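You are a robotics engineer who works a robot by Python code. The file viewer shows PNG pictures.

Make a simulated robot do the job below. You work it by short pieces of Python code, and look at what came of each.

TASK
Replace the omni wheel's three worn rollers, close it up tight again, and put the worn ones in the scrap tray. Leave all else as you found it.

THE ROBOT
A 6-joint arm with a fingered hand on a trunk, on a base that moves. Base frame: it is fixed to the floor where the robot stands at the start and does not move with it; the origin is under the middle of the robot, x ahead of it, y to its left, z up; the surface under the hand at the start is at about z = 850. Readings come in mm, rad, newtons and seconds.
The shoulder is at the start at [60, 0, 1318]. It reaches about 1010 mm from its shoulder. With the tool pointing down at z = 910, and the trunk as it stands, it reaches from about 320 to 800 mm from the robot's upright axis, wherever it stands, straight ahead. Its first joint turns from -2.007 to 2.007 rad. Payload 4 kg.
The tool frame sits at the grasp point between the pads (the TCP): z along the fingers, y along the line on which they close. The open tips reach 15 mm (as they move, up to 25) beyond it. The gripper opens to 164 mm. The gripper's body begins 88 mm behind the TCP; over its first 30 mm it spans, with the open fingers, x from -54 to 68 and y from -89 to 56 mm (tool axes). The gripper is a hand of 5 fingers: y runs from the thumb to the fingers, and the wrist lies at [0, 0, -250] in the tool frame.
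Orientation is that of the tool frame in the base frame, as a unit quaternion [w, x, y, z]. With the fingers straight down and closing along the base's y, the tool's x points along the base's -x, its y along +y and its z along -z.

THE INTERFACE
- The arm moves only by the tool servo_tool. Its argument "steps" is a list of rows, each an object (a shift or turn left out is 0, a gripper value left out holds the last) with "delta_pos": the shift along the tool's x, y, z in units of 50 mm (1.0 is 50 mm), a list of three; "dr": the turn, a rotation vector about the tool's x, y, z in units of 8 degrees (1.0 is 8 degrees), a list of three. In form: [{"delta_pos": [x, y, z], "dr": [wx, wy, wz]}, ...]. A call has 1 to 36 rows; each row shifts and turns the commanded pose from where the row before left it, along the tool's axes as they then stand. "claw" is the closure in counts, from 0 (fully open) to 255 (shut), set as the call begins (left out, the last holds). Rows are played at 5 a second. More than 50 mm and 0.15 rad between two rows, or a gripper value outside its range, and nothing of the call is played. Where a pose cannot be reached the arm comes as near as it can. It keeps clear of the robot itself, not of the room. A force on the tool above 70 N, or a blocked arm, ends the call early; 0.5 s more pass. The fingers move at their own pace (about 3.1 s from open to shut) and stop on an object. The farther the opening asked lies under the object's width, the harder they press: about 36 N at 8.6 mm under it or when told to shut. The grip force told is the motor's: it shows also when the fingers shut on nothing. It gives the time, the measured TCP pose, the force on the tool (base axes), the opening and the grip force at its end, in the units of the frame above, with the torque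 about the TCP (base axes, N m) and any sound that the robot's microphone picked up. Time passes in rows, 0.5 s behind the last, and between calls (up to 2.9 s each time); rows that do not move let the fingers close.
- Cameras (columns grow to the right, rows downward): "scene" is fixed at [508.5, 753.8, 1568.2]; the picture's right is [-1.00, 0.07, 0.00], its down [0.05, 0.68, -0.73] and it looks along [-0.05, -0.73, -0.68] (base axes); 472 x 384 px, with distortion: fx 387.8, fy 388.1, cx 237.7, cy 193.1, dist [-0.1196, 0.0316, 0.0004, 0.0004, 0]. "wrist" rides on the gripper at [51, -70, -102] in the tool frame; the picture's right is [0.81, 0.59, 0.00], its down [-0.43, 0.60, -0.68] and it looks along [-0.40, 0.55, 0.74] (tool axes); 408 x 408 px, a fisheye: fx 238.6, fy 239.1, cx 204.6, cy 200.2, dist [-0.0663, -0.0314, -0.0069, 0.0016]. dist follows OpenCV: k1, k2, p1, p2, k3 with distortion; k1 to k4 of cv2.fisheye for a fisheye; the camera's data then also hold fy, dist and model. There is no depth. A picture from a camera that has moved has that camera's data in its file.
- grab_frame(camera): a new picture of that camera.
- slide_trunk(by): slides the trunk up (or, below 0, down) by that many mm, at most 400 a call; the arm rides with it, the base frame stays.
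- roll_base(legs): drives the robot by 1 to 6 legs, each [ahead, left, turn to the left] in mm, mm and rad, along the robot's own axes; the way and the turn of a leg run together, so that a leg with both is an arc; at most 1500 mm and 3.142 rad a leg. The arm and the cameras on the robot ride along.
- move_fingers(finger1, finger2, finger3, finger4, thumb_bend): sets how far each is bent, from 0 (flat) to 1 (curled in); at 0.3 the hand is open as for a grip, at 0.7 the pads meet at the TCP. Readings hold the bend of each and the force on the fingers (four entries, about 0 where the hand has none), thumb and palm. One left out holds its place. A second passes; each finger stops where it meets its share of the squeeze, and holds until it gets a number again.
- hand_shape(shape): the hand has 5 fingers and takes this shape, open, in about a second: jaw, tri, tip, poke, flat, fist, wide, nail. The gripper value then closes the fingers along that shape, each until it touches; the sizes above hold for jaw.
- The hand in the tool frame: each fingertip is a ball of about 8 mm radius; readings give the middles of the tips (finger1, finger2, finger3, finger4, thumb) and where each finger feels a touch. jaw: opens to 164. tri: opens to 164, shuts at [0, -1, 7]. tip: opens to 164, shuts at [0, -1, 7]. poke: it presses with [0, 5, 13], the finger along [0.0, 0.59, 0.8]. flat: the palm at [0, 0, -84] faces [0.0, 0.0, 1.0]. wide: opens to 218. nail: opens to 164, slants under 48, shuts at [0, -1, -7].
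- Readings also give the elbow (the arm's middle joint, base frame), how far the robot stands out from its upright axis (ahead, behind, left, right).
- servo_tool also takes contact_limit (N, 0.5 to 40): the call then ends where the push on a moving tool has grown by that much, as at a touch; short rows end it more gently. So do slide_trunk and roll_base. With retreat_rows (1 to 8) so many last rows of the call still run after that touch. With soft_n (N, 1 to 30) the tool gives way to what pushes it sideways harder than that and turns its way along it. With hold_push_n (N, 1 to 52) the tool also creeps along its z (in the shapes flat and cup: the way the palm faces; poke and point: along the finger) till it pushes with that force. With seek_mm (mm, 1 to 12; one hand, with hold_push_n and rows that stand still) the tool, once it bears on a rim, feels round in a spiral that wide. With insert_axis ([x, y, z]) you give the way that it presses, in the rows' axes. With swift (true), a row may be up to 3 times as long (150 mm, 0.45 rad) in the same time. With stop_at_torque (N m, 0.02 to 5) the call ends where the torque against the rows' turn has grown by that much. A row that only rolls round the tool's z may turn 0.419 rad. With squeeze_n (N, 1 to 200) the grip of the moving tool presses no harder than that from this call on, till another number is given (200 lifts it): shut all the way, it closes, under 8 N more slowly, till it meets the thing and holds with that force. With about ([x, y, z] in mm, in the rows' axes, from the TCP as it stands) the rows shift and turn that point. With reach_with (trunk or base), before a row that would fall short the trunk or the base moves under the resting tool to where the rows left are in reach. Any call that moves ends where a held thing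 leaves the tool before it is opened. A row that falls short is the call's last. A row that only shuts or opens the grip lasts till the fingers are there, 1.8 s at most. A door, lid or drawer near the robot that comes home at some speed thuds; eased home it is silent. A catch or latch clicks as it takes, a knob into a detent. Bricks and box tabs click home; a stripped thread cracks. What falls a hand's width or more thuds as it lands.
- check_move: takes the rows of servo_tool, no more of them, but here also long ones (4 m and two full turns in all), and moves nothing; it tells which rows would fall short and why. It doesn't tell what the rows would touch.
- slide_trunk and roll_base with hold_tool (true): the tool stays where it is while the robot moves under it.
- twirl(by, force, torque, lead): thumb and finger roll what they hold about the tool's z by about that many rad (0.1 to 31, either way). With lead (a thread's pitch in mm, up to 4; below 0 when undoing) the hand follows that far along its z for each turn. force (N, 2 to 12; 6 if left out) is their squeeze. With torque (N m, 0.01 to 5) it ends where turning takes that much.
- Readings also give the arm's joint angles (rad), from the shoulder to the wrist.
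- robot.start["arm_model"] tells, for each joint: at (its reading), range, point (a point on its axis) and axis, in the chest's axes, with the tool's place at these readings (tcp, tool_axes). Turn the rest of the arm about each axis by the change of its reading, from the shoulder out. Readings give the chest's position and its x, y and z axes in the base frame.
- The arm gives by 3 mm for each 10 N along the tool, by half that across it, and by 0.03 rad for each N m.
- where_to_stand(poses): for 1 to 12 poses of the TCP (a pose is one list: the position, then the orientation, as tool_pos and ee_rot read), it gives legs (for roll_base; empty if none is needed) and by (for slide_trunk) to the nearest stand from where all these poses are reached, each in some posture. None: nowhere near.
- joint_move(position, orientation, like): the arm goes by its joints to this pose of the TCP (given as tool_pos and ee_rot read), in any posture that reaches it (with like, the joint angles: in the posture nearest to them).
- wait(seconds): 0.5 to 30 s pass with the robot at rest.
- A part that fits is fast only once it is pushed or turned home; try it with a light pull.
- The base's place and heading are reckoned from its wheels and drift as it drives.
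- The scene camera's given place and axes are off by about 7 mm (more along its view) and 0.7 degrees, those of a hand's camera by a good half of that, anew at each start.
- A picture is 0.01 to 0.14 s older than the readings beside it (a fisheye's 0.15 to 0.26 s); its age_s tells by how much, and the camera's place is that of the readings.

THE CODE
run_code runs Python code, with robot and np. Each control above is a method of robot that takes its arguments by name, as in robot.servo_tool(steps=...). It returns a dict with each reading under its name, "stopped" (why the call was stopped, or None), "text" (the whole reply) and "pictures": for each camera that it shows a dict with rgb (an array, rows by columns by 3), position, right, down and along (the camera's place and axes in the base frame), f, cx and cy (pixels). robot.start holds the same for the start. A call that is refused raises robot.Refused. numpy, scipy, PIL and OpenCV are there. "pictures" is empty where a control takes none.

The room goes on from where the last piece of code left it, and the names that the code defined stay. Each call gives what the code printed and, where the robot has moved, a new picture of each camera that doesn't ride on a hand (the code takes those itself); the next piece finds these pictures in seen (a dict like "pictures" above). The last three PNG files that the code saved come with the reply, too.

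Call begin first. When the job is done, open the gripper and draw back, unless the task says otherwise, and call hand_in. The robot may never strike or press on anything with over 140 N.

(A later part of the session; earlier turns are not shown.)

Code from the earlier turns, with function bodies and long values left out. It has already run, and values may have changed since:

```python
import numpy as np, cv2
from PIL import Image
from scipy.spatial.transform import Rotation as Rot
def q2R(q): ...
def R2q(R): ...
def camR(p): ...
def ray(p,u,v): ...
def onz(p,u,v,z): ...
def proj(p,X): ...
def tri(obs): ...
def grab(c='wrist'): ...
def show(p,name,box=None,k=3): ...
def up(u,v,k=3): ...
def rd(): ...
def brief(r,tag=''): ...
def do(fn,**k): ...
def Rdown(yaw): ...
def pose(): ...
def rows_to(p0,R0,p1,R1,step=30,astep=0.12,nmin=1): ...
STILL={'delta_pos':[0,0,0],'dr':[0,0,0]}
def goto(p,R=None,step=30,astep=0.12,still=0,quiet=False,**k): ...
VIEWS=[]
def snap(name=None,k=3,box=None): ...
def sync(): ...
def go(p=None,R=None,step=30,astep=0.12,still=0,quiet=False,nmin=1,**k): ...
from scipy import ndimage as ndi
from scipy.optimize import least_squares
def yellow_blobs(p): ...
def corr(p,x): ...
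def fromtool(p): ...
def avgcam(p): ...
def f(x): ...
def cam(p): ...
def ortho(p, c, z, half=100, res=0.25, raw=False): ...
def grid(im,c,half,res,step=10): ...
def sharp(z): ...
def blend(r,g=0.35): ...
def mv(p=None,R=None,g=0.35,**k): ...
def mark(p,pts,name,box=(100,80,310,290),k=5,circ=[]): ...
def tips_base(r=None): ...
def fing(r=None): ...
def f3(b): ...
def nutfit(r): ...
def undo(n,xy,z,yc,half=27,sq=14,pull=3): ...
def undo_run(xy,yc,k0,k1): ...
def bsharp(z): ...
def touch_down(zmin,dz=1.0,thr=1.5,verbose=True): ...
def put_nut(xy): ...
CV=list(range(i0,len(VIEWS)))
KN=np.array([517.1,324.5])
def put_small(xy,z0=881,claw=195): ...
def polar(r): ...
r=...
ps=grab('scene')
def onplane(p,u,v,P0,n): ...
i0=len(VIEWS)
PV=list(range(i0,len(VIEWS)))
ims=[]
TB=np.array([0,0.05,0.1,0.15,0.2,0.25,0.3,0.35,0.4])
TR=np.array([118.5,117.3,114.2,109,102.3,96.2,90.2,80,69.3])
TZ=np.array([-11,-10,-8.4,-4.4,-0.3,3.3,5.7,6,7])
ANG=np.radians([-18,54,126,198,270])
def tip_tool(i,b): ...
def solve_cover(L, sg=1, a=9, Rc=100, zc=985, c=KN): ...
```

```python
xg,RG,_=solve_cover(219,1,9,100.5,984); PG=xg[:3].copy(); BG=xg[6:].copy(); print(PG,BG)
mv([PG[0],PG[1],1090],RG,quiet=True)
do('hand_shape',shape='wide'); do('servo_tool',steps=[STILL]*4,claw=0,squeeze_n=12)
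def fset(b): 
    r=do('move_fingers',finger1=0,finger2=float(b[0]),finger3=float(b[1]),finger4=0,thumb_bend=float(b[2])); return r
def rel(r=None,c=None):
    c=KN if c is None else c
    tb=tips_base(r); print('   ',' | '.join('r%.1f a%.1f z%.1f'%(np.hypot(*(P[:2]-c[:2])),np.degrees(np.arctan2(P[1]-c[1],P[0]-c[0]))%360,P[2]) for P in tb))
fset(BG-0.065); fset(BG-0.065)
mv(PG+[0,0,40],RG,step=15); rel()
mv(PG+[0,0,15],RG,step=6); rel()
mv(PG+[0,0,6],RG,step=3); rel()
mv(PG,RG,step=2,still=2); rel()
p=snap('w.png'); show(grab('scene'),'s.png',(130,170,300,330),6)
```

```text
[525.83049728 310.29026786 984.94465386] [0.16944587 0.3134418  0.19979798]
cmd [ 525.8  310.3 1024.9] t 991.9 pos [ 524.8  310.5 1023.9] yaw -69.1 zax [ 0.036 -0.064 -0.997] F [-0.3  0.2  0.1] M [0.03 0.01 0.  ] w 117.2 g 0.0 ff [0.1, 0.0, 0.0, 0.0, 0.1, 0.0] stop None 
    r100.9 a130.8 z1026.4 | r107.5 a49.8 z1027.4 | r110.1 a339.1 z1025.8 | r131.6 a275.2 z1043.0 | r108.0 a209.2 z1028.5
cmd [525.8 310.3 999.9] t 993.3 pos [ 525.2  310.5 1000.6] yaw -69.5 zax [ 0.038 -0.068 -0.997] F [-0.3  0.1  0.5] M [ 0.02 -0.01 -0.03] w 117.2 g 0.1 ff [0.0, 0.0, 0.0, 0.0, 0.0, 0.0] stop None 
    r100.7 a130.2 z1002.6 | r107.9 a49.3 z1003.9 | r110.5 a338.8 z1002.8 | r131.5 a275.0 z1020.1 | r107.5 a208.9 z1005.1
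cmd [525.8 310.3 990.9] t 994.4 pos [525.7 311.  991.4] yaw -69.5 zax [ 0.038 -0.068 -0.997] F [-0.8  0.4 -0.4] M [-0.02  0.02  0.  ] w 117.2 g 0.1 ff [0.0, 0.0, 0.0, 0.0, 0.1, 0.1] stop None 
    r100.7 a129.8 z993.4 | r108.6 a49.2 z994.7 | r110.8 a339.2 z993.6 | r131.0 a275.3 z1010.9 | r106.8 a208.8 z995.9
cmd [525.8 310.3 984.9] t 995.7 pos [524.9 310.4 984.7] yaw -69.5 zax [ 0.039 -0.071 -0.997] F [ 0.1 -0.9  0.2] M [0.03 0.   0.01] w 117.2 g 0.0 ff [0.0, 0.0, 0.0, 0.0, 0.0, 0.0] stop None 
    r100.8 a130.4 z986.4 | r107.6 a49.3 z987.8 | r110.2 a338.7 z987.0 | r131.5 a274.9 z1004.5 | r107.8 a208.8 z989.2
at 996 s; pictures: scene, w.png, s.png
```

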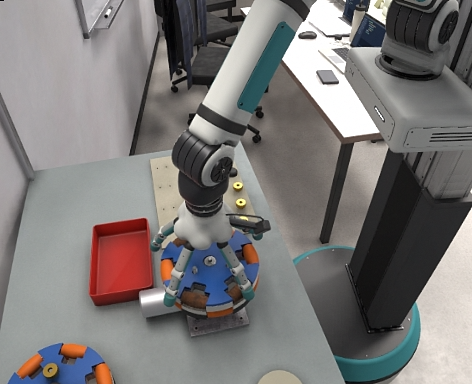

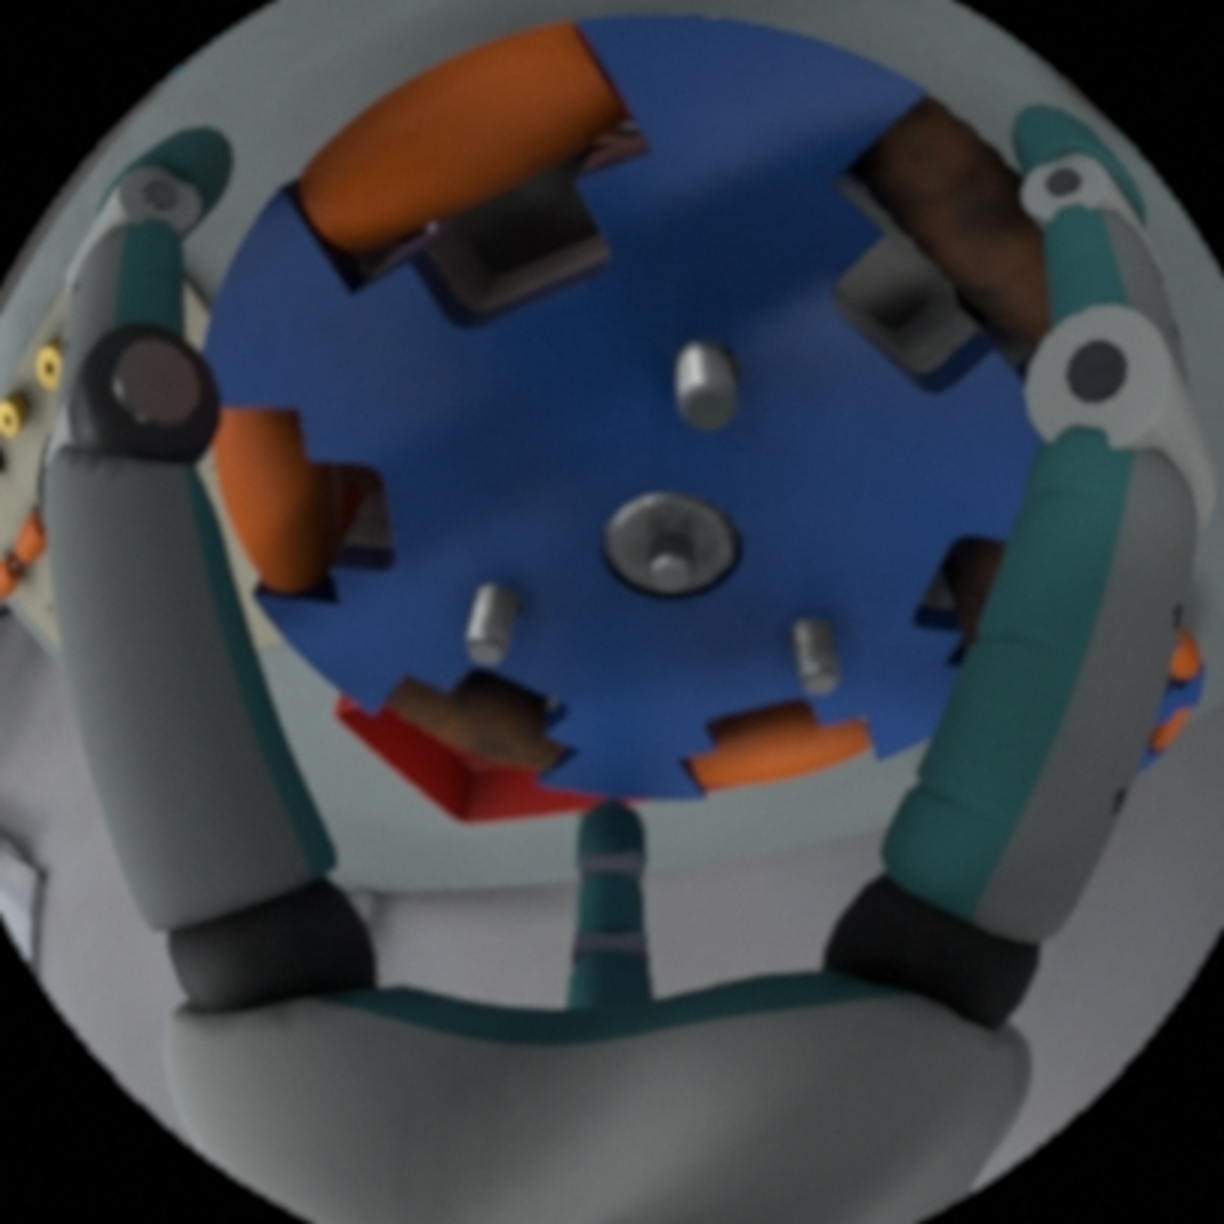

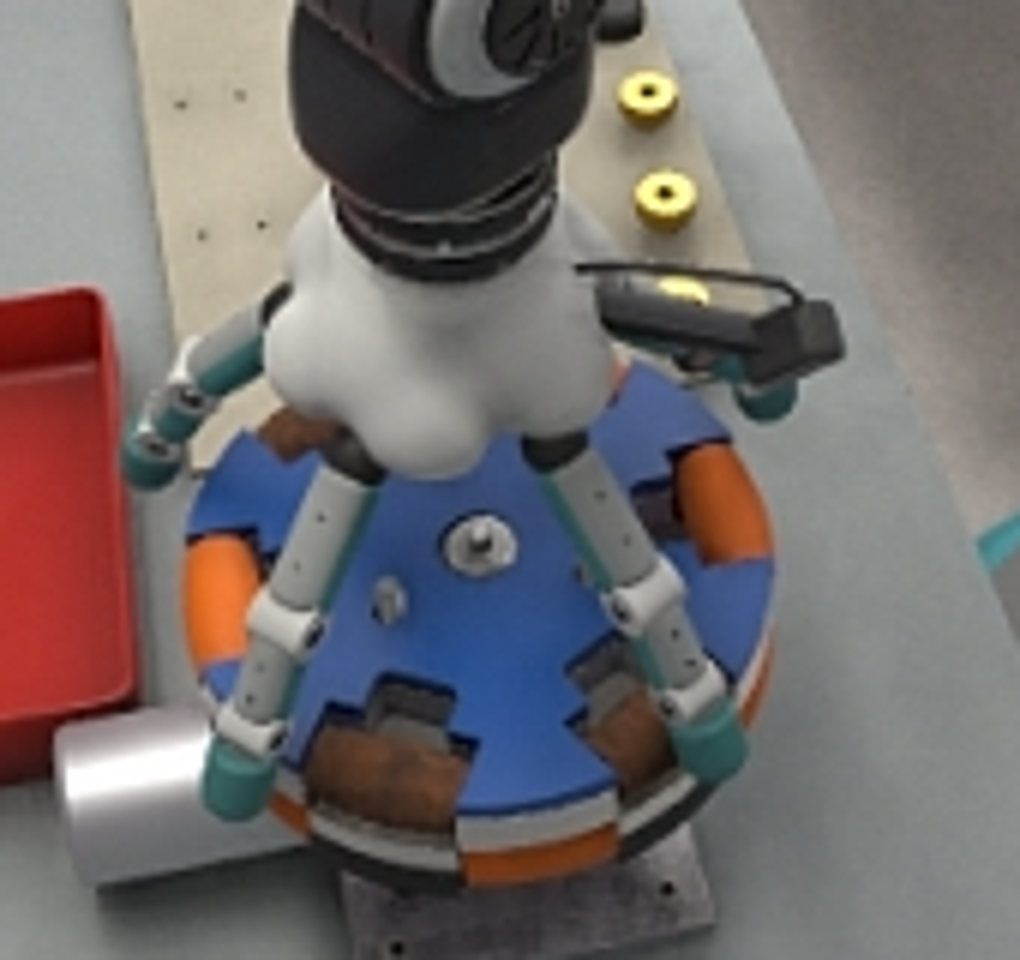

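```python
def touches(r=None,c=None):
    r=r or rd(); c=KN if c is None else c
    if not r.get('touch'): print('    no touch'); return
    R=q2R(r['ee_rot']); out=[]
    for i,t in enumerate(r['touch']):
        if t is None: continue
        P=np.array(r['tool_pos'])+R@np.array(t); out.append('f%d r%.1f a%.1f z%.1f'%(i,np.hypot(*(P[:2]-c[:2])),np.degrees(np.arctan2(P[1]-c[1],P[0]-c[0]))%360,P[2]))
    print('    touch',' | '.join(out))
for d in [-0.025,0.0,0.025,0.05]:
    r=fset(BG+d); r=do('wait',seconds=0.5); brief(r,str(d)); rel(); touches()
    if max(r['finger forces'])>8: break
```

```text
-0.025 t 997.9 pos [524.9 310.3 984.8] yaw -69.5 zax [ 0.038 -0.068 -0.997] F [-0.5 -0.6  0.5] M [-0.01  0.01  0.  ] w 115.2 g 0.1 ff [0.0, 0.0, 0.0, 0.0, 0.0, 0.0] stop None 
    r100.7 a130.4 z986.8 | r104.0 a48.8 z985.5 | r105.1 a338.0 z984.6 | r131.7 a274.9 z1004.3 | r103.8 a209.4 z985.2
    no touch
0.0 t 999.6 pos [524.9 310.3 984.8] yaw -69.6 zax [ 0.04  -0.069 -0.997] F [0.2 0.2 0.3] M [0.02 0.01 0.05] w 114.4 g 0.3 ff [0.1, 0.0, 0.1, 0.0, 0.0, 0.0] stop None 
    r100.7 a130.3 z986.5 | r101.3 a47.7 z983.9 | r100.4 a337.4 z983.6 | r131.6 a274.8 z1004.5 | r101.6 a209.3 z983.5
    no touch
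0.025 t 1001.2 pos [525.  310.4 985. ] yaw -69.5 zax [ 0.042 -0.066 -0.997] F [ 0.2 -0.3  1.1] M [ 0.12 -0.03 -0.08] w 113.3 g 1.3 ff [0.0, 1.4, 0.1, 0.1, 0.8, 0.0] stop None 
    r100.7 a130.3 z986.9 | r100.2 a48.4 z983.9 | r100.5 a337.6 z984.0 | r131.6 a274.9 z1004.3 | r100.5 a209.7 z982.3
    touch f1 r91.2 a48.6 z987.7 | f4 r92.0 a209.7 z987.7
0.05 t 1002.8 pos [525.4 310.5 985.1] yaw -69.5 zax [ 0.04  -0.065 -0.997] F [2.1 0.1 2.1] M [ 0.09 -0.09  0.01] w 114.7 g 1.5 ff [0.1, 1.5, 2.0, 0.0, 0.0, 0.1] stop None 
    r100.5 a130.1 z987.2 | r98.9 a48.4 z982.3 | r97.7 a337.6 z984.2 | r131.6 a275.1 z1004.2 | r101.8 a209.7 z984.1
    touch f1 r89.9 a48.4 z988.0 | f2 r91.3 a338.4 z987.1
at 1003 s; pictures: scene
```

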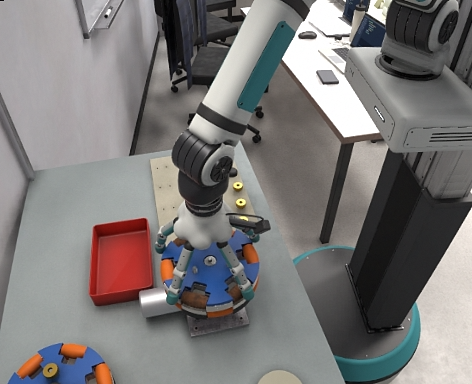

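```python
print(rd()['bend'])
for d in [0.08,0.12]:
    r=fset(BG+d); brief(r,str(d)); r=do('wait',seconds=1); brief(r,str(d)); print(r['bend']); rel(); touches()
    if r['finger forces'][4]>6: break
```

```text
[0.09, 0.17, 0.33, 0.0, 0.24]
0.08 t 1003.8 pos [525.1 310.8 986.1] yaw -69.4 zax [ 0.033 -0.069 -0.997] F [ 0.  -1.3  3.5] M [0.   0.24 0.02] w 112.8 g 8.5 ff [0.0, 3.7, 5.1, 0.0, 8.4, 0.0] stop None 
0.08 t 1004.8 pos [525.2 310.9 986. ] yaw -69.4 zax [ 0.033 -0.069 -0.997] F [ 0.7 -0.7  4.3] M [0.01 0.2  0.07] w 112.8 g 8.4 ff [0.0, 3.6, 5.0, 0.0, 8.4, 0.1] stop None 
[0.09, 0.17, 0.33, 0.0, 0.23]
    r101.0 a130.1 z988.3 | r100.1 a47.9 z983.4 | r96.6 a338.9 z984.2 | r131.1 a275.2 z1005.6 | r98.6 a209.9 z983.7
    touch f1 r91.3 a47.9 z987.9 | f2 r91.5 a338.7 z985.5 | f4 r91.4 a209.4 z988.1
at 1005 s; pictures: scene
```

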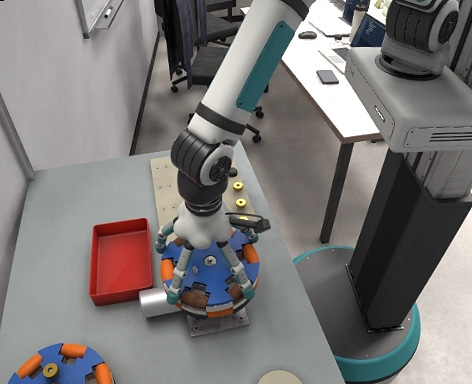

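```python
pg0=snap()
for dz in [2,4,6,9]:
    r=go(PG+[0,0,dz],RG,still=2,quiet=True); print(dz,r['tool_pos'],r['mean force'],r['moment'],r['finger forces'],r['stopped'],r.get('sound','')); touches()
    if r['stopped'] or abs(r['mean force'][2])>8: break
pg1=snap('w.png'); show(grab('scene'),'s.png',(130,170,300,330),6)
```

```text
2 [526.3, 310.0, 987.4] [-0.6, -0.19, 0.87] [0.03, 0.1, 0.02] [0.0, 3.3, 4.6, 0.1, 7.7, 0.0] None 
    touch f1 r92.1 a47.7 z988.9 | f2 r92.7 a339.1 z987.8 | f4 r90.8 a210.2 z989.4
4 [527.2, 309.3, 989.0] [-0.05, -0.05, -1.34] [0.01, 0.01, 0.0] [0.0, 3.2, 4.7, 0.0, 7.1, 0.0] None 
    touch f1 r91.0 a47.1 z989.6 | f2 r93.2 a338.3 z990.1 | f4 r90.7 a211.1 z989.5
6 [526.5, 310.4, 992.0] [0.2, 0.25, -1.31] [-0.02, 0.04, 0.01] [0.1, 2.5, 4.9, 0.1, 6.8, 0.0] None 
    touch f1 r92.7 a46.8 z991.2 | f2 r92.8 a338.8 z993.1 | f4 r89.8 a210.4 z991.8
9 [526.6, 311.1, 994.1] [0.16, -0.38, -0.94] [0.03, 0.01, 0.0] [0.0, 2.1, 4.9, 0.0, 6.8, 0.1] None 
    touch f1 r93.6 a46.7 z990.6 | f2 r92.7 a339.9 z995.0 | f4 r88.9 a210.3 z994.2
at 1009 s; pictures: scene, w.png, s.png
```

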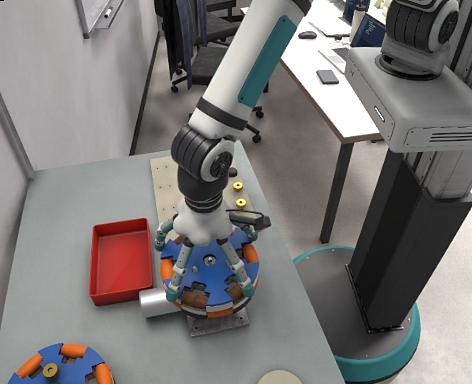

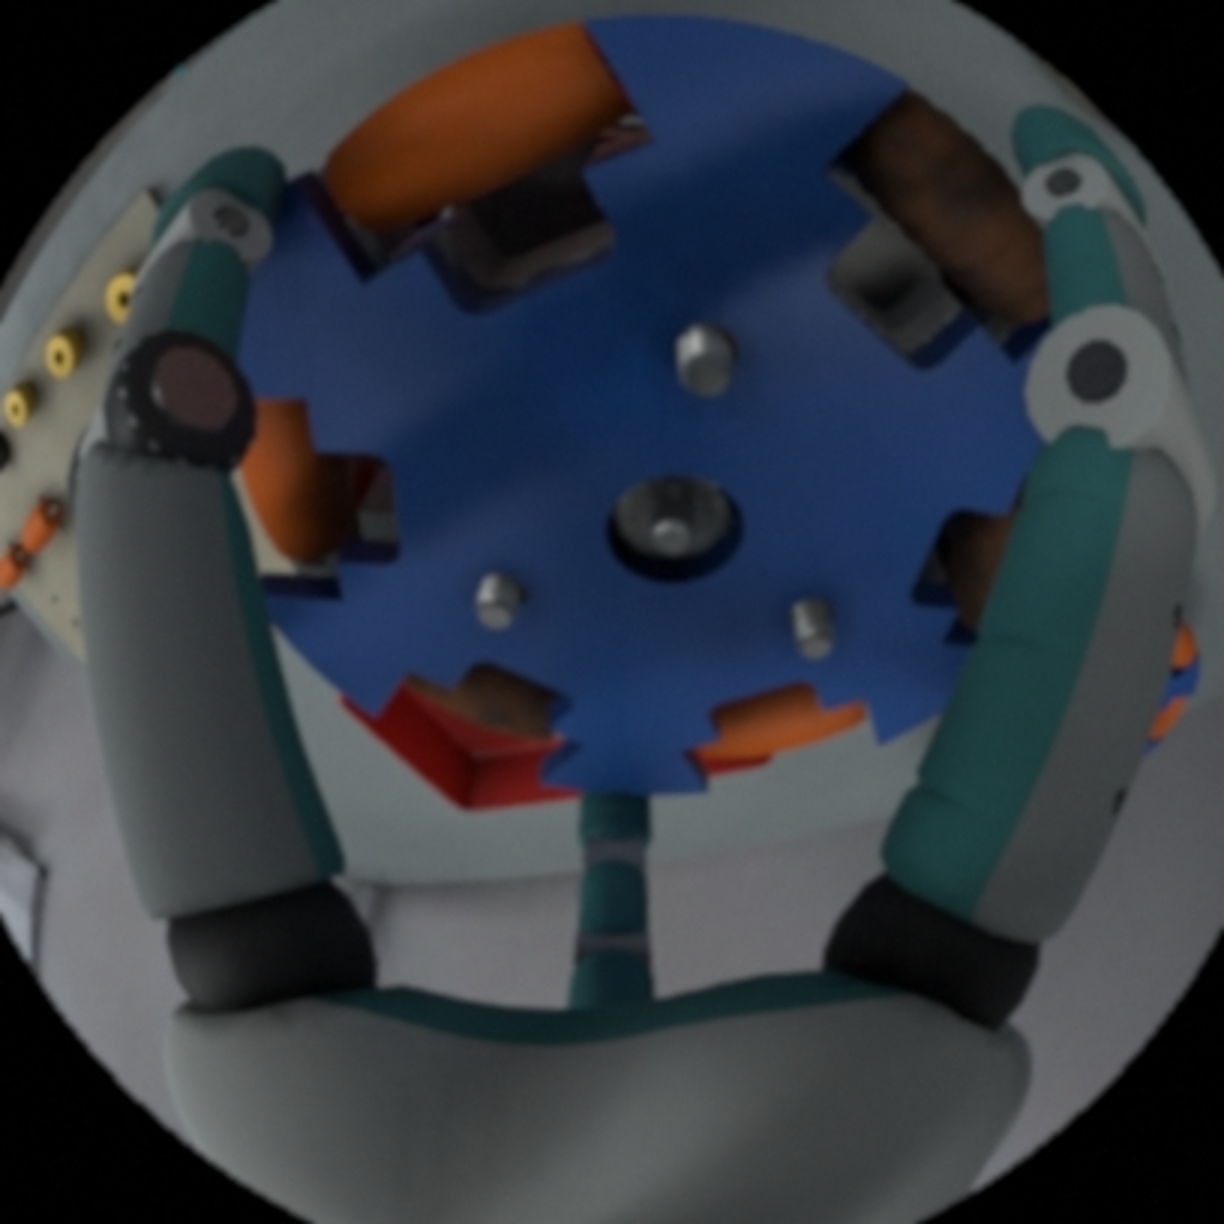

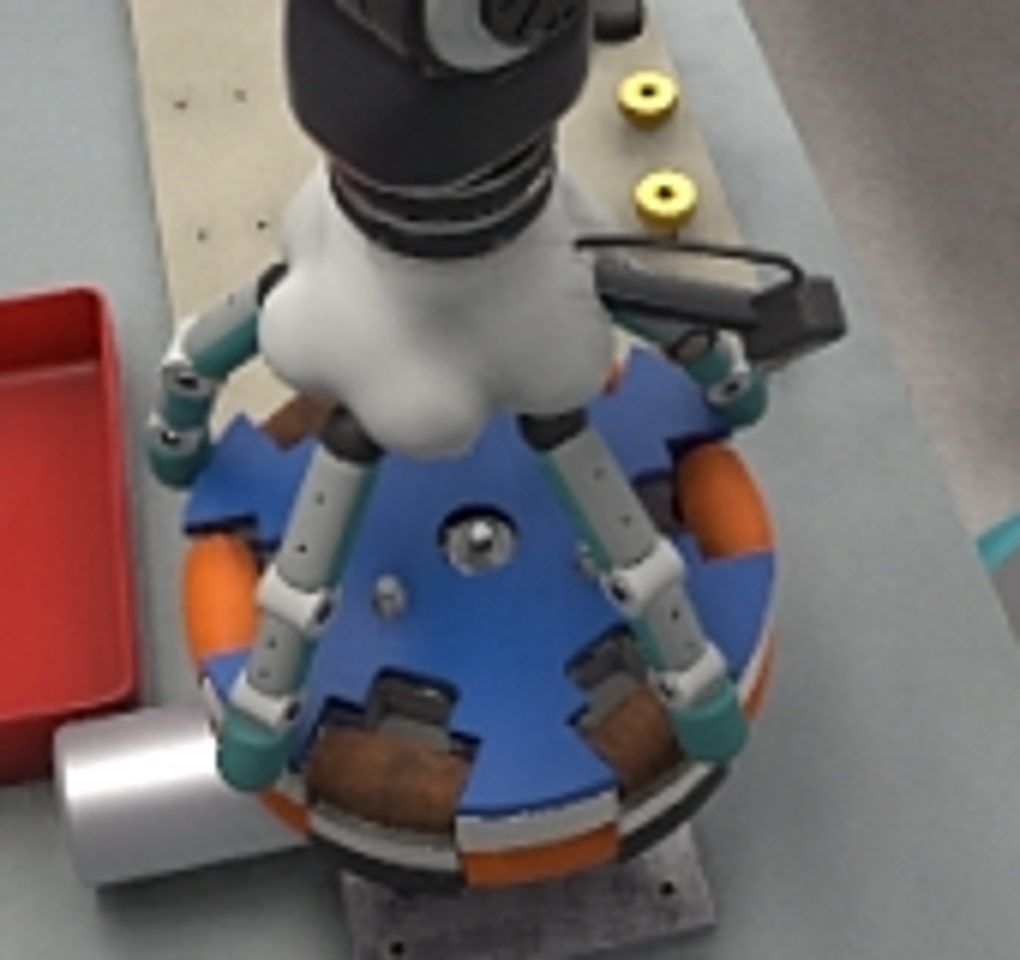

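```python
r=do('wait',seconds=3); brief(r); touches()
for dz in [7,5,3.5,2]:
    r=go(PG+[0,0,dz],RG,still=2,quiet=True); print(dz,r['tool_pos'],r['mean force'],r['moment'],r['finger forces'],r['stopped'],r.get('sound','')); touches()
    if r['mean force'][2]>2: break
r=fset(BG-0.065); brief(r); print(r.get('sound'))
r=fset(BG-0.065); brief(r); rel()
p=snap('w.png'); show(grab('scene'),'s.png',(130,170,300,330),6)
```

```text
t 1011.6 pos [526.6 311.2 994.1] yaw -69.4 zax [ 0.037 -0.069 -0.997] F [-0.8 -0.6 -1.8] M [ 0.03  0.05 -0.02] w 112.5 g 6.4 ff [0.1, 2.0, 4.8, 0.0, 6.9, 0.0] stop None 
    touch f1 r93.2 a47.1 z989.9 | f2 r92.5 a339.4 z994.1 | f4 r89.1 a209.9 z994.4
7 [526.4, 311.6, 993.5] [-0.05, -0.09, -0.44] [0.06, 0.05, 0.0] [0.1, 2.6, 5.0, 0.1, 7.2, 0.1] None 
    touch f1 r92.9 a47.7 z990.7 | f2 r92.6 a339.5 z994.4 | f4 r89.0 a210.1 z993.1
5 [527.1, 310.6, 989.9] [-0.53, -1.01, 0.59] [0.18, 0.06, 0.04] [0.0, 2.8, 5.0, 0.0, 7.3, 0.0] None 
    touch f1 r92.7 a47.4 z989.0 | f2 r94.1 a339.1 z989.8 | f4 r89.2 a210.4 z989.3
3.5 [526.7, 310.7, 988.0] [-0.51, -0.92, 1.79] [0.24, 0.11, 0.06] [0.0, 2.9, 5.0, 0.0, 7.2, 0.0] None 
    touch f1 r93.2 a47.1 z987.8 | f2 r92.3 a339.3 z988.1 | f4 r89.2 a210.3 z988.1
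2 [527.2, 310.8, 987.0] [-1.37, -1.43, 2.89] [0.22, 0.12, 0.06] [0.0, 3.1, 4.5, 0.0, 8.1, 0.1] None 
    touch f1 r92.8 a47.4 z987.9 | f2 r92.3 a339.9 z986.6 | f4 r88.7 a211.0 z988.0
 t 1015.7 pos [526.3 311.3 986.9] yaw -69.5 zax [ 0.041 -0.067 -0.997] F [0.2 0.5 0.3] M [-0.01  0.05  0.02] w 118.5 g 0.0 ff [0.0, 0.0, 0.1, 0.0, 0.1, 0.0] stop None 
None
 t 1017.0 pos [526.3 311.3 986.9] yaw -69.5 zax [ 0.039 -0.066 -0.997] F [ 0.5 -0.2 -0.9] M [ 0.02  0.01 -0.03] w 118.3 g 0.1 ff [0.0, 0.1, 0.1, 0.0, 0.1, 0.0] stop None 
    r100.6 a129.4 z988.9 | r116.8 a49.7 z997.0 | r111.4 a338.9 z989.7 | r130.8 a275.5 z1006.2 | r108.6 a208.3 z991.1
at 1017 s; pictures: scene, w.png, s.png
```

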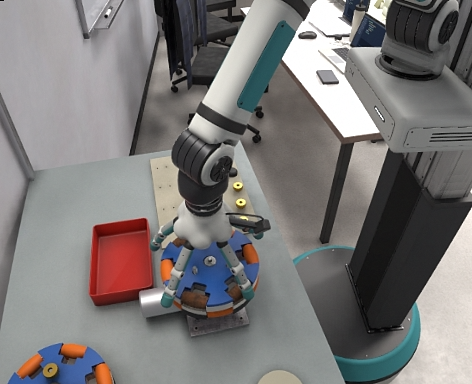

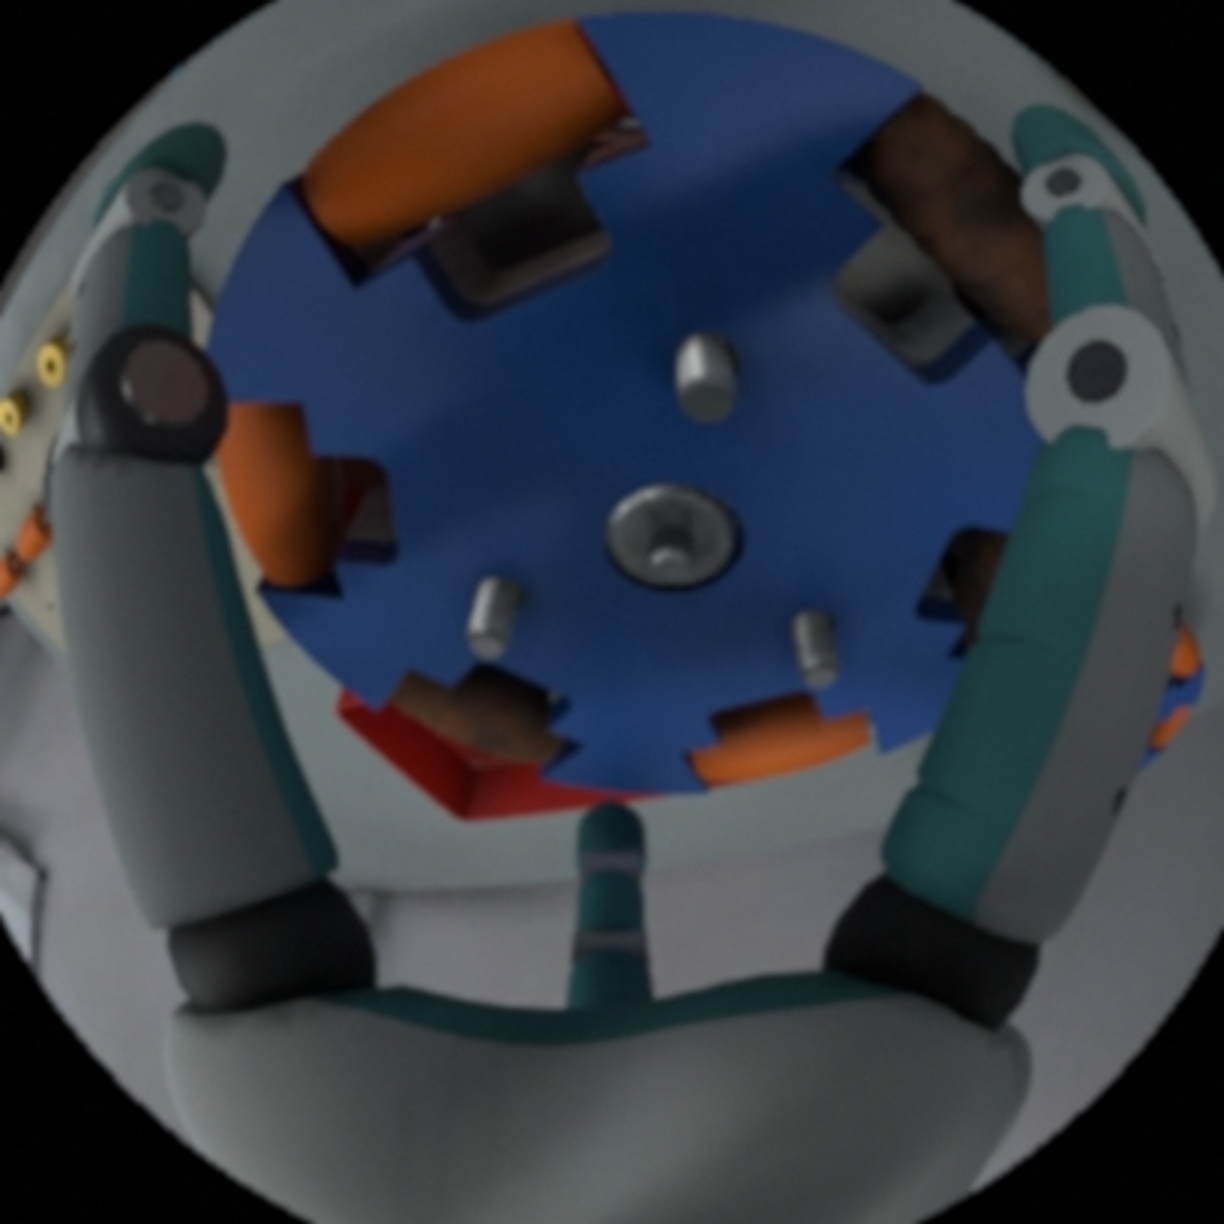

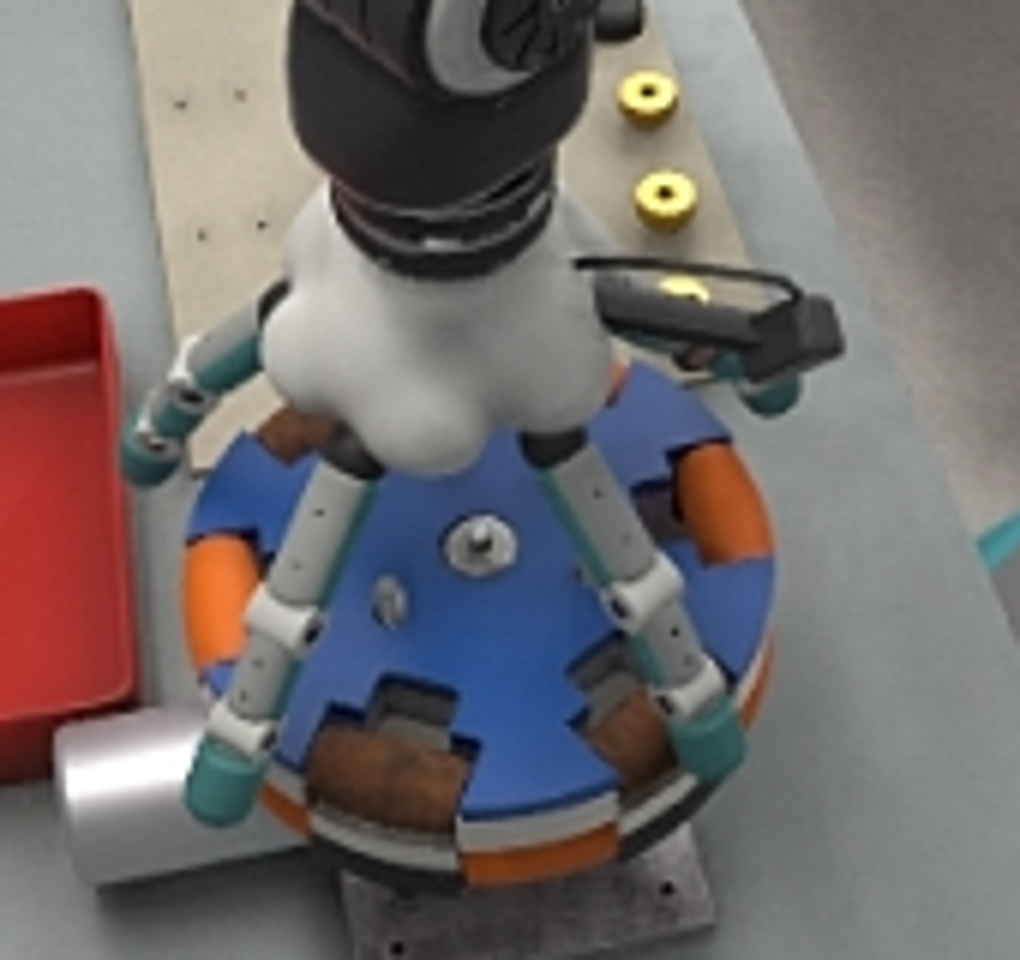

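```python
xg,RG,_=solve_cover(219,1,10,101,982.5); PG=xg[:3].copy(); BG=xg[6:].copy(); print(PG,BG)
mv(PG,RG,step=2,still=2,squeeze_n=30); rel()
r=fset(BG-0.025); rel()
for d in [np.array([0.03,0.0,0.03]),np.array([0.08,0.03,0.08]),np.array([0.14,0.05,0.14]),np.array([0.2,0.06,0.2])]:
    r=fset(BG+d); r=do('wait',seconds=1); brief(r,str(d)); rel(); touches()
    if r['finger forces'][4]>15: break
```

```text
[523.96323486 311.04571639 983.39583233] [0.16108751 0.30114819 0.20564478]
cmd [524.  311.  983.4] t 1018.6 pos [525.7 310.7 985.4] yaw -69.6 zax [ 0.038 -0.068 -0.997] F [ 0.6 -0.1 -0.4] M [-0.01  0.   -0.01] w 118.2 g 0.1 ff [0.1, 0.1, 0.0, 0.0, 0.1, 0.0] stop None 
    r100.5 a129.8 z987.4 | r108.8 a48.9 z989.9 | r111.1 a338.4 z988.2 | r131.3 a275.2 z1004.9 | r109.4 a208.3 z989.8
    r100.6 a129.8 z987.3 | r105.8 a48.4 z987.3 | r106.2 a338.5 z986.1 | r131.2 a275.2 z1005.0 | r103.1 a209.8 z986.3
[0.03 0.   0.03] t 1021.6 pos [525.9 312.  984. ] yaw -69.6 zax [ 0.045 -0.065 -0.997] F [1.8 1.9 0.6] M [ 0.14 -0.09 -0.05] w 114.2 g 3.9 ff [0.1, 5.2, 0.0, 0.1, 2.3, 0.0] stop None 
    r101.4 a129.3 z985.7 | r99.6 a47.9 z981.8 | r102.0 a338.5 z983.1 | r130.1 a275.3 z1003.2 | r99.5 a209.0 z982.6
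    touch f1 r91.1 a48.2 z986.7 | f4 r91.3 a209.0 z987.6
[0.08 0.03 0.08] t 1023.5 pos [521.1 309.8 985.9] yaw -69.6 zax [ 0.021 -0.078 -0.997] F [-8.9 -3.3  7.4] M [-0.11  0.39  0.05] w 110.0 g 18.8 ff [0.1, 10.1, 3.9, 0.0, 24.2, 0.1] stop None 
    r102.8 a132.1 z988.2 | r100.5 a48.5 z984.1 | r98.1 a337.3 z985.2 | r131.7 a273.3 z1006.6 | r96.1 a209.9 z981.6
    touch f1 r92.6 a48.6 z990.4 | f2 r92.0 a337.6 z988.7 | f4 r89.4 a209.8 z987.4
at 1024 s; pictures: scene
```

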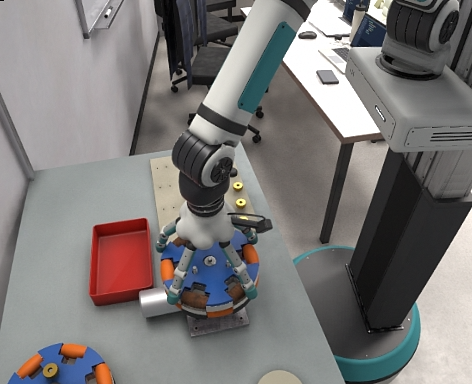

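```python
def st(tag=''):
    r=do('wait',seconds=1); print(tag,r['tool_pos'],'F',r['mean force'],'M',r['moment'],'ff',r['finger forces'],r['bend']); rel(); touches(); return r
r=do('move_fingers',finger2=float(BG[0]+0.13),finger3=float(BG[1]+0.06)); st()
```

```text
[524.6, 310.4, 985.4] F [1.27, -0.79, 4.57] M [0.16, -0.04, -0.08] ff [0.0, 8.6, 4.9, 0.1, 11.8, 0.1] [0.09, 0.19, 0.33, 0.0, 0.27]
    r101.0 a130.3 z987.1 | r97.1 a48.9 z981.4 | r95.0 a337.1 z984.9 | r131.5 a274.6 z1005.1 | r93.9 a210.5 z980.0
    touch f1 r92.2 a48.3 z988.0 | f2 r91.5 a337.7 z984.8 | f4 r91.1 a209.9 z988.1
at 1026 s; pictures: scene
```

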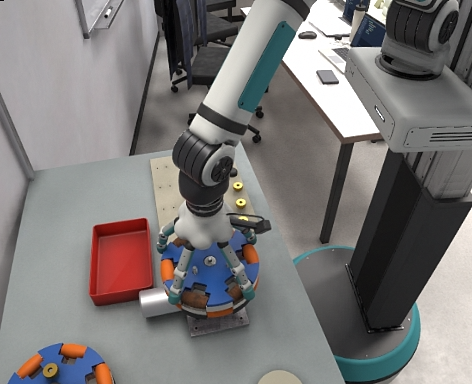

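```python
pg0=snap(); im0=pg0['rgb']
for dz in [2,4,6,8,10]:
    r=go(PG+[0,0,dz],RG,still=2,quiet=True); print(dz,r['tool_pos'],r['mean force'],r['moment'],r['finger forces'],r['stopped'],r.get('sound','')); rel(); touches()
    if r['stopped'] or abs(r['mean force'][2])>8: break
pg1=snap('w.png'); show(grab('scene'),'s.png',(130,170,300,330),6)
```

```text
2 [524.1, 310.2, 986.7] [0.41, -4.95, 4.17] [0.3, -0.03, 0.09] [0.0, 8.9, 5.9, 0.0, 14.1, 0.0] None 
    r101.2 a131.0 z988.7 | r96.8 a49.5 z983.0 | r93.5 a335.9 z985.7 | r131.8 a274.7 z1006.0 | r93.1 a210.8 z981.4
    touch f1 r92.7 a50.1 z987.9 | f2 r89.6 a336.1 z985.8 | f4 r90.9 a210.3 z988.8
4 [523.9, 310.2, 987.0] [0.39, -6.01, 2.41] [0.29, -0.08, 0.09] [0.0, 8.9, 6.0, 0.1, 14.3, 0.0] None 
    r101.3 a131.1 z989.1 | r96.6 a49.7 z982.9 | r93.3 a335.9 z985.7 | r131.7 a274.7 z1006.6 | r93.3 a210.8 z982.1
    touch f1 r93.4 a50.2 z988.6 | f2 r90.9 a336.5 z986.2 | f4 r90.3 a211.1 z988.9
6 [522.4, 309.0, 988.5] [0.27, -4.1, -1.45] [0.1, -0.01, 0.04] [0.0, 8.5, 5.8, 0.0, 14.1, 0.0] None 
    r101.4 a131.9 z990.7 | r94.8 a49.6 z984.0 | r92.4 a334.6 z987.0 | r132.7 a273.8 z1008.3 | r94.6 a210.7 z983.1
    touch f1 r91.2 a49.9 z988.6 | f2 r89.4 a335.5 z987.6 | f4 r91.9 a210.5 z989.8
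8 [523.3, 309.9, 991.0] [0.6, -1.94, -2.35] [-0.03, -0.02, 0.04] [0.0, 8.9, 5.8, 0.1, 13.6, 0.0] None 
    r101.5 a131.3 z992.5 | r96.0 a49.6 z986.4 | r92.9 a335.4 z989.9 | r131.8 a274.3 z1011.2 | r92.3 a210.5 z985.5
    touch f1 r92.8 a49.8 z990.2 | f2 r90.9 a336.2 z991.3 | f4 r91.1 a211.1 z991.3
10 [523.2, 308.9, 991.9] [0.82, -3.63, -2.43] [-0.02, -0.01, 0.01] [0.0, 8.7, 5.3, 0.0, 13.8, 0.0] None 
    r100.8 a131.6 z993.7 | r95.2 a49.2 z987.4 | r94.5 a335.5 z991.2 | r132.8 a274.1 z1012.0 | r92.8 a210.9 z986.5
    touch f1 r91.6 a49.2 z991.5 | f2 r91.0 a335.6 z990.6 | f4 r91.5 a210.9 z992.8
at 1030 s; pictures: scene, w.png, s.png
```

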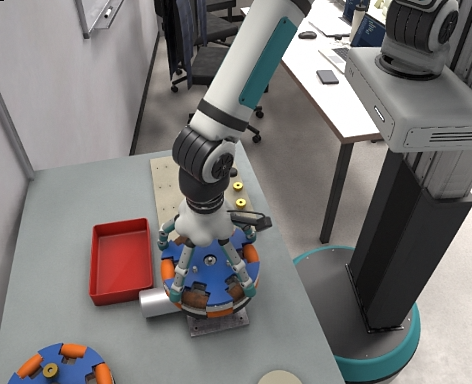

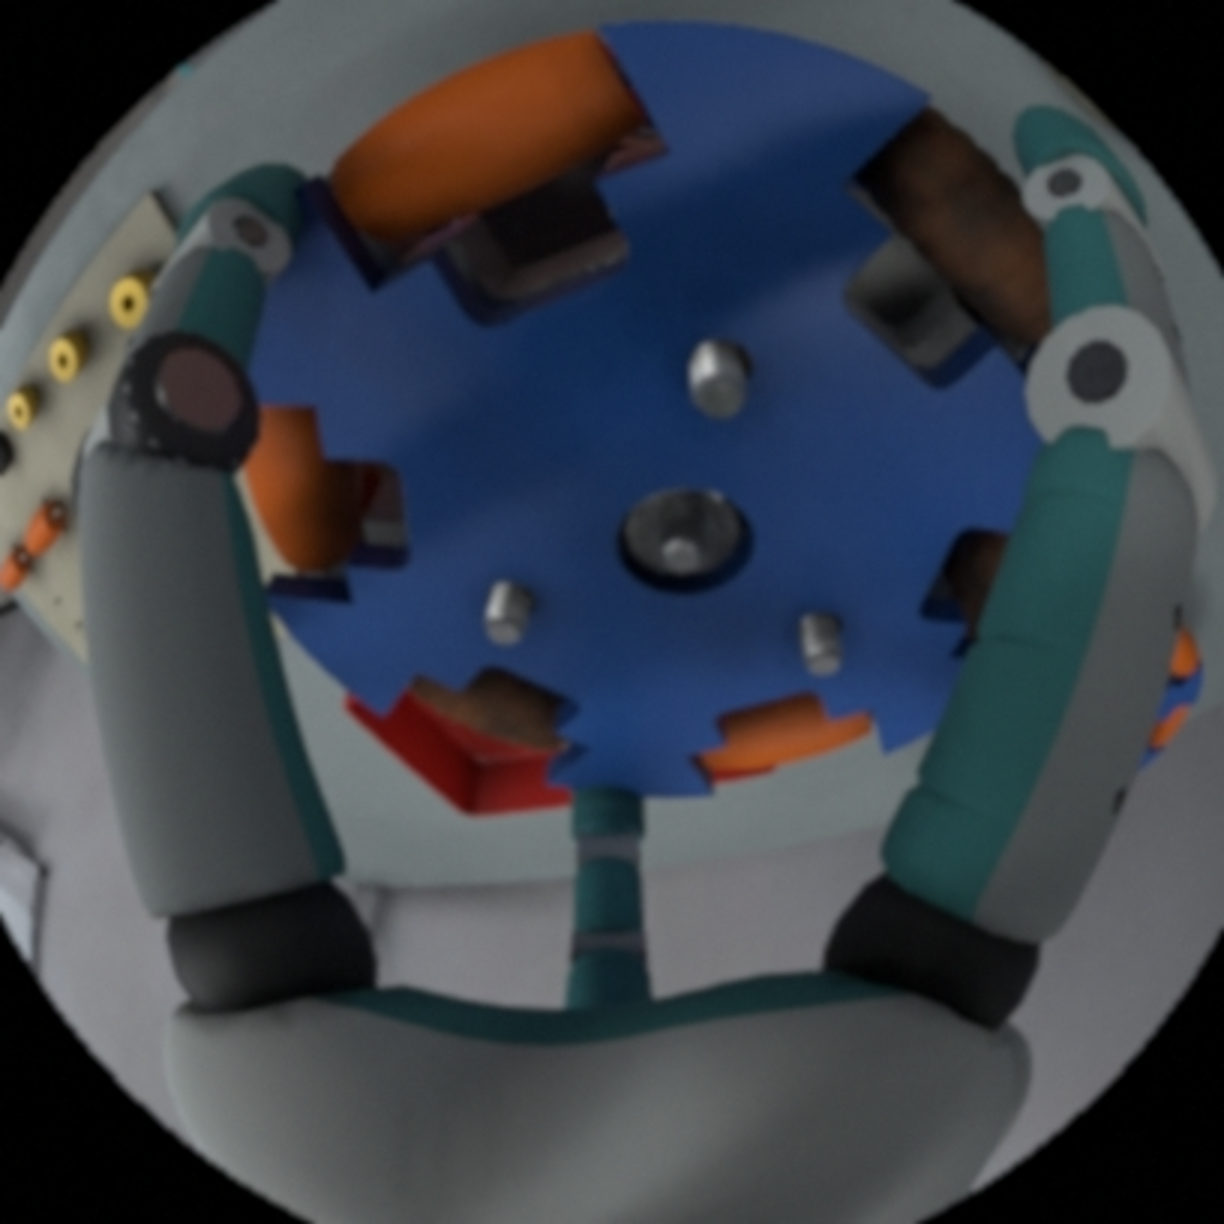

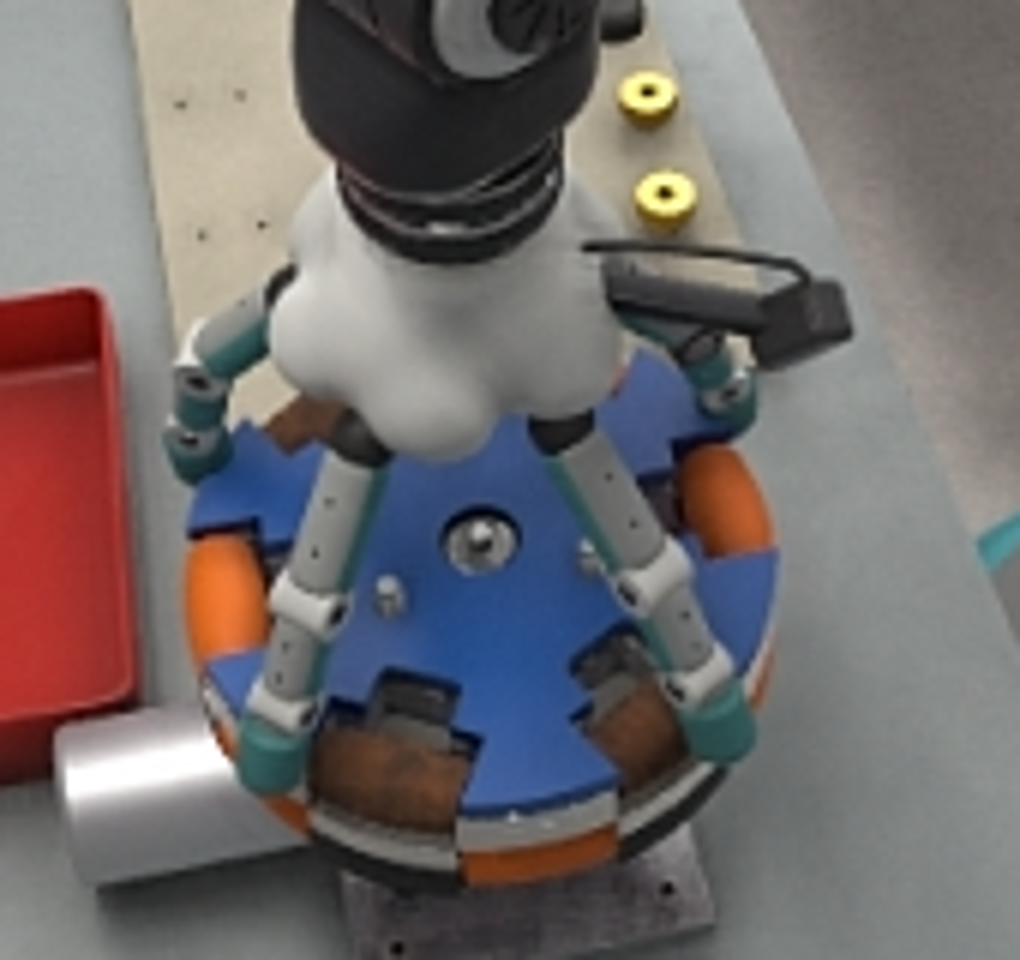

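```python
def cover_model(g):
    R,w1,r1,w2,r2,r0=g[:6]; P=[];N=[]
    for k in range(6):
        a=np.radians(60*k); Rm=np.array([[np.cos(a),-np.sin(a)],[np.sin(a),np.cos(a)]]); p=[];n=[]
        for t in np.radians(np.linspace(18.5,41.5,7)): p.append([R*np.cos(t),R*np.sin(t)]); n.append([np.cos(t),np.sin(t)])
        for s in (1,-1):
            for x in (69,74,79,84): p.append([x,s*w1]); n.append([0,-s])
            for y in (16,20.5): p.append([r1,s*y]); n.append([1,0])
            for x in (57,62): p.append([x,s*w2]); n.append([0,-s])
        for y in (-8,-3,3,8): p.append([r2,y]); n.append([1,0])
        for t in np.radians([0,20,40]): p.append([r0*np.cos(t),r0*np.sin(t)]); n.append([-np.cos(t),-np.sin(t)])
        P+=list(np.array(p)@Rm.T); N+=list(np.array(n)@Rm.T)
    P=np.array(P);N=np.array(N); return np.c_[P,np.zeros(len(P))],np.c_[N,np.zeros(len(N))]
def blueness(p):
    a=cv2.GaussianBlur(p['rgb'].astype(np.float32),(0,0),0.6)
    return a[...,2]-np.maximum(a[...,0],a[...,1])
def cpose(x): return np.array(x[:3]),Rot.from_rotvec([x[3],x[4],0]).as_matrix()@Rot.from_euler('z',x[5],degrees=True).as_matrix()
def cover_pts(q,x,g):
    c,R=cpose(x); P,N=cover_model(g); P=P@R.T+c; N=N@R.T
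    vis=((q['position']-P)*N).sum(1)>0
    return P,N,vis
def find_edges(q,B,x,g,span):
    P,N,vis=cover_pts(q,x,g); uv=proj(q,P); d=proj(q,P+N*0.5)-uv
    # true image normal
    T=np.cross(N,cpose(x)[1][:,2]); t=proj(q,P+T*0.5)-uv; t/=np.linalg.norm(t,axis=1)[:,None]; n=np.c_[t[:,1],-t[:,0]]; n*=np.sign((n*d).sum(1))[:,None]
    s=np.arange(-span-3,span+3.01,0.25); out=[]
    for i in range(len(P)):
        if vis[i]: continue
        pts=uv[i]+s[:,None]*n[i]
        if pts.min()<3 or pts.max()>404: continue
        pr=ndi.map_coordinates(B,[pts[:,1],pts[:,0]],order=1)
        gr=-np.gradient(ndi.gaussian_filter1d(pr,2)); gr[:12]=0; gr[-12:]=0; j=gr.argmax()
        if j<=12 or j>=len(s)-13: continue
        if pr[j-11]<14 or pr[j+11]>0.4*pr[j-11]: continue
        mid=(pr[j-11]+pr[j+11])/2; jj=np.where((pr[j-11:j+11]>=mid)&(pr[j-10:j+12]<mid))[0]
        if len(jj)!=1: continue
        k=j-11+jj[0]; ss=s[k]+0.25*(pr[k]-mid)/(pr[k]-pr[k+1])
        col=[ndi.map_coordinates(q['rgb'][...,c].astype(float),[[pts[j+11,1]],[pts[j+11,0]]],order=1)[0] for c in range(3)]
        if col[1]>col[0]+12 and col[2]>col[0]+12: continue  # a finger
        out.append((i,uv[i]+ss*n[i],n[i]))
    return out
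GC=np.array([91,24,66,12.5,53,12.5])
def fit_cover(ps,x0,g=None,fitg=False,spans=(7,4,2.5),fix=(),name=None):
    g=GC.copy() if g is None else g.copy(); x=np.array(x0,float); qs=[cam(p) for p in ps]; Bs=[blueness(p) for p in ps]
    free=[i for i in range(6) if i not in fix]
    for span in spans:
        E=[find_edges(q,B,x,g,span) for q,B in zip(qs,Bs)]
        def F(y):
            xx=x.copy(); xx[free]=y[:len(free)]; gg=y[len(free):] if fitg else g; r=[]
            for q,e in zip(qs,E):
                P,N,_=cover_pts(q,xx,gg); idx=[a[0] for a in e]; uv=proj(q,P[idx])
                r.append(((uv-np.array([a[1] for a in e]))*np.array([a[2] for a in e])).sum(1))
            return np.concatenate(r)
        s=least_squares(F,np.r_[x[free],g] if fitg else x[free],loss='cauchy',f_scale=0.6)
        x[free]=s.x[:len(free)]
        if fitg: g=s.x[len(free):]
    if name:
        im=np.array(Image.fromarray(ps[0]['rgb']).resize((1224,1224),Image.BICUBIC)); P,N,vis=cover_pts(qs[0],x,g)
        for u,v in (proj(qs[0],P)+.5)*3-.5: cv2.circle(im,(int(round(u)),int(round(v))),2,(0,255,0),-1)
        for a in E[0]: cv2.circle(im,tuple(int(round(t)) for t in (a[1]+.5)*3-.5),2,(255,0,0),-1)
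        Image.fromarray(im).save(name)
    return x,g,len(s.fun),np.median(np.abs(s.fun))
X0=[517.1,324.5,987,0,0,9]
x,g,n,e=fit_cover([VIEWS[i] for i in CV],X0,fitg=True,fix=(2,)); print(np.round(x,3),np.round(g,2),n,e)
x,g,n,e=fit_cover([VIEWS[i] for i in CV]+VIEWS[3:12],X0,fitg=True); print(np.round(x,3),np.round(g,2),n,e)
GC=g; XSEAT=x
for i in CV: 
    x,g,n,e=fit_cover([VIEWS[i]],XSEAT); print(np.round(x,3),n,e)
for p in [pg0,pg1]:
    x,g,n,e=fit_cover([p],XSEAT+[0,0,2,0,0,0],name='f.png'); print(np.round(x,3),n,e,p['tp'])
```

```text
[ 5.17859e+02  3.24965e+02  9.87000e+02  0.00000e+00 -3.00000e-03
  8.62900e+00] [91.8  23.04 66.74 12.18 51.64 14.  ] 658 0.44985441383735336
[ 5.17376e+02  3.24628e+02  9.88090e+02 -1.00000e-03 -3.00000e-03
  8.92700e+00] [91.22 23.38 66.27 12.54 51.28 14.29] 1539 0.4141562877447304
[ 5.17548e+02  3.24257e+02  9.87969e+02 -4.00000e-03 -4.00000e-03
  8.86000e+00] 110 0.25420265226310096
[ 5.17679e+02  3.24819e+02  9.87599e+02  1.00000e-03 -8.00000e-03
  8.81600e+00] 111 0.24988891104865718
[ 5.17931e+02  3.24854e+02  9.88060e+02  1.00000e-03 -7.00000e-03
  8.55600e+00] 108 0.22134383068140576
[5.17398e+02 3.25256e+02 9.88193e+02 2.00000e-03 1.00000e-03 8.78900e+00] 107 0.23531816337038913
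[ 5.17856e+02  3.24595e+02  9.87945e+02 -1.00000e-03  2.00000e-03
  8.71100e+00] 108 0.2723226581877872
[5.18299e+02 3.24744e+02 9.87904e+02 1.00000e-03 1.00000e-03 8.79900e+00] 108 0.24976312647812274
[ 5.18950e+02  3.27415e+02  9.86533e+02  1.00000e-03 -6.00000e-03
  9.07700e+00] 74 0.3102483495571379 [525.6 310.1 986.1]
[ 5.16746e+02  3.25835e+02  9.91458e+02 -2.30000e-02 -8.00000e-03
  8.80400e+00] 74 0.38451621622495036 [523.3 308.9 992.3]
at 1030 s; pictures: f.png
```

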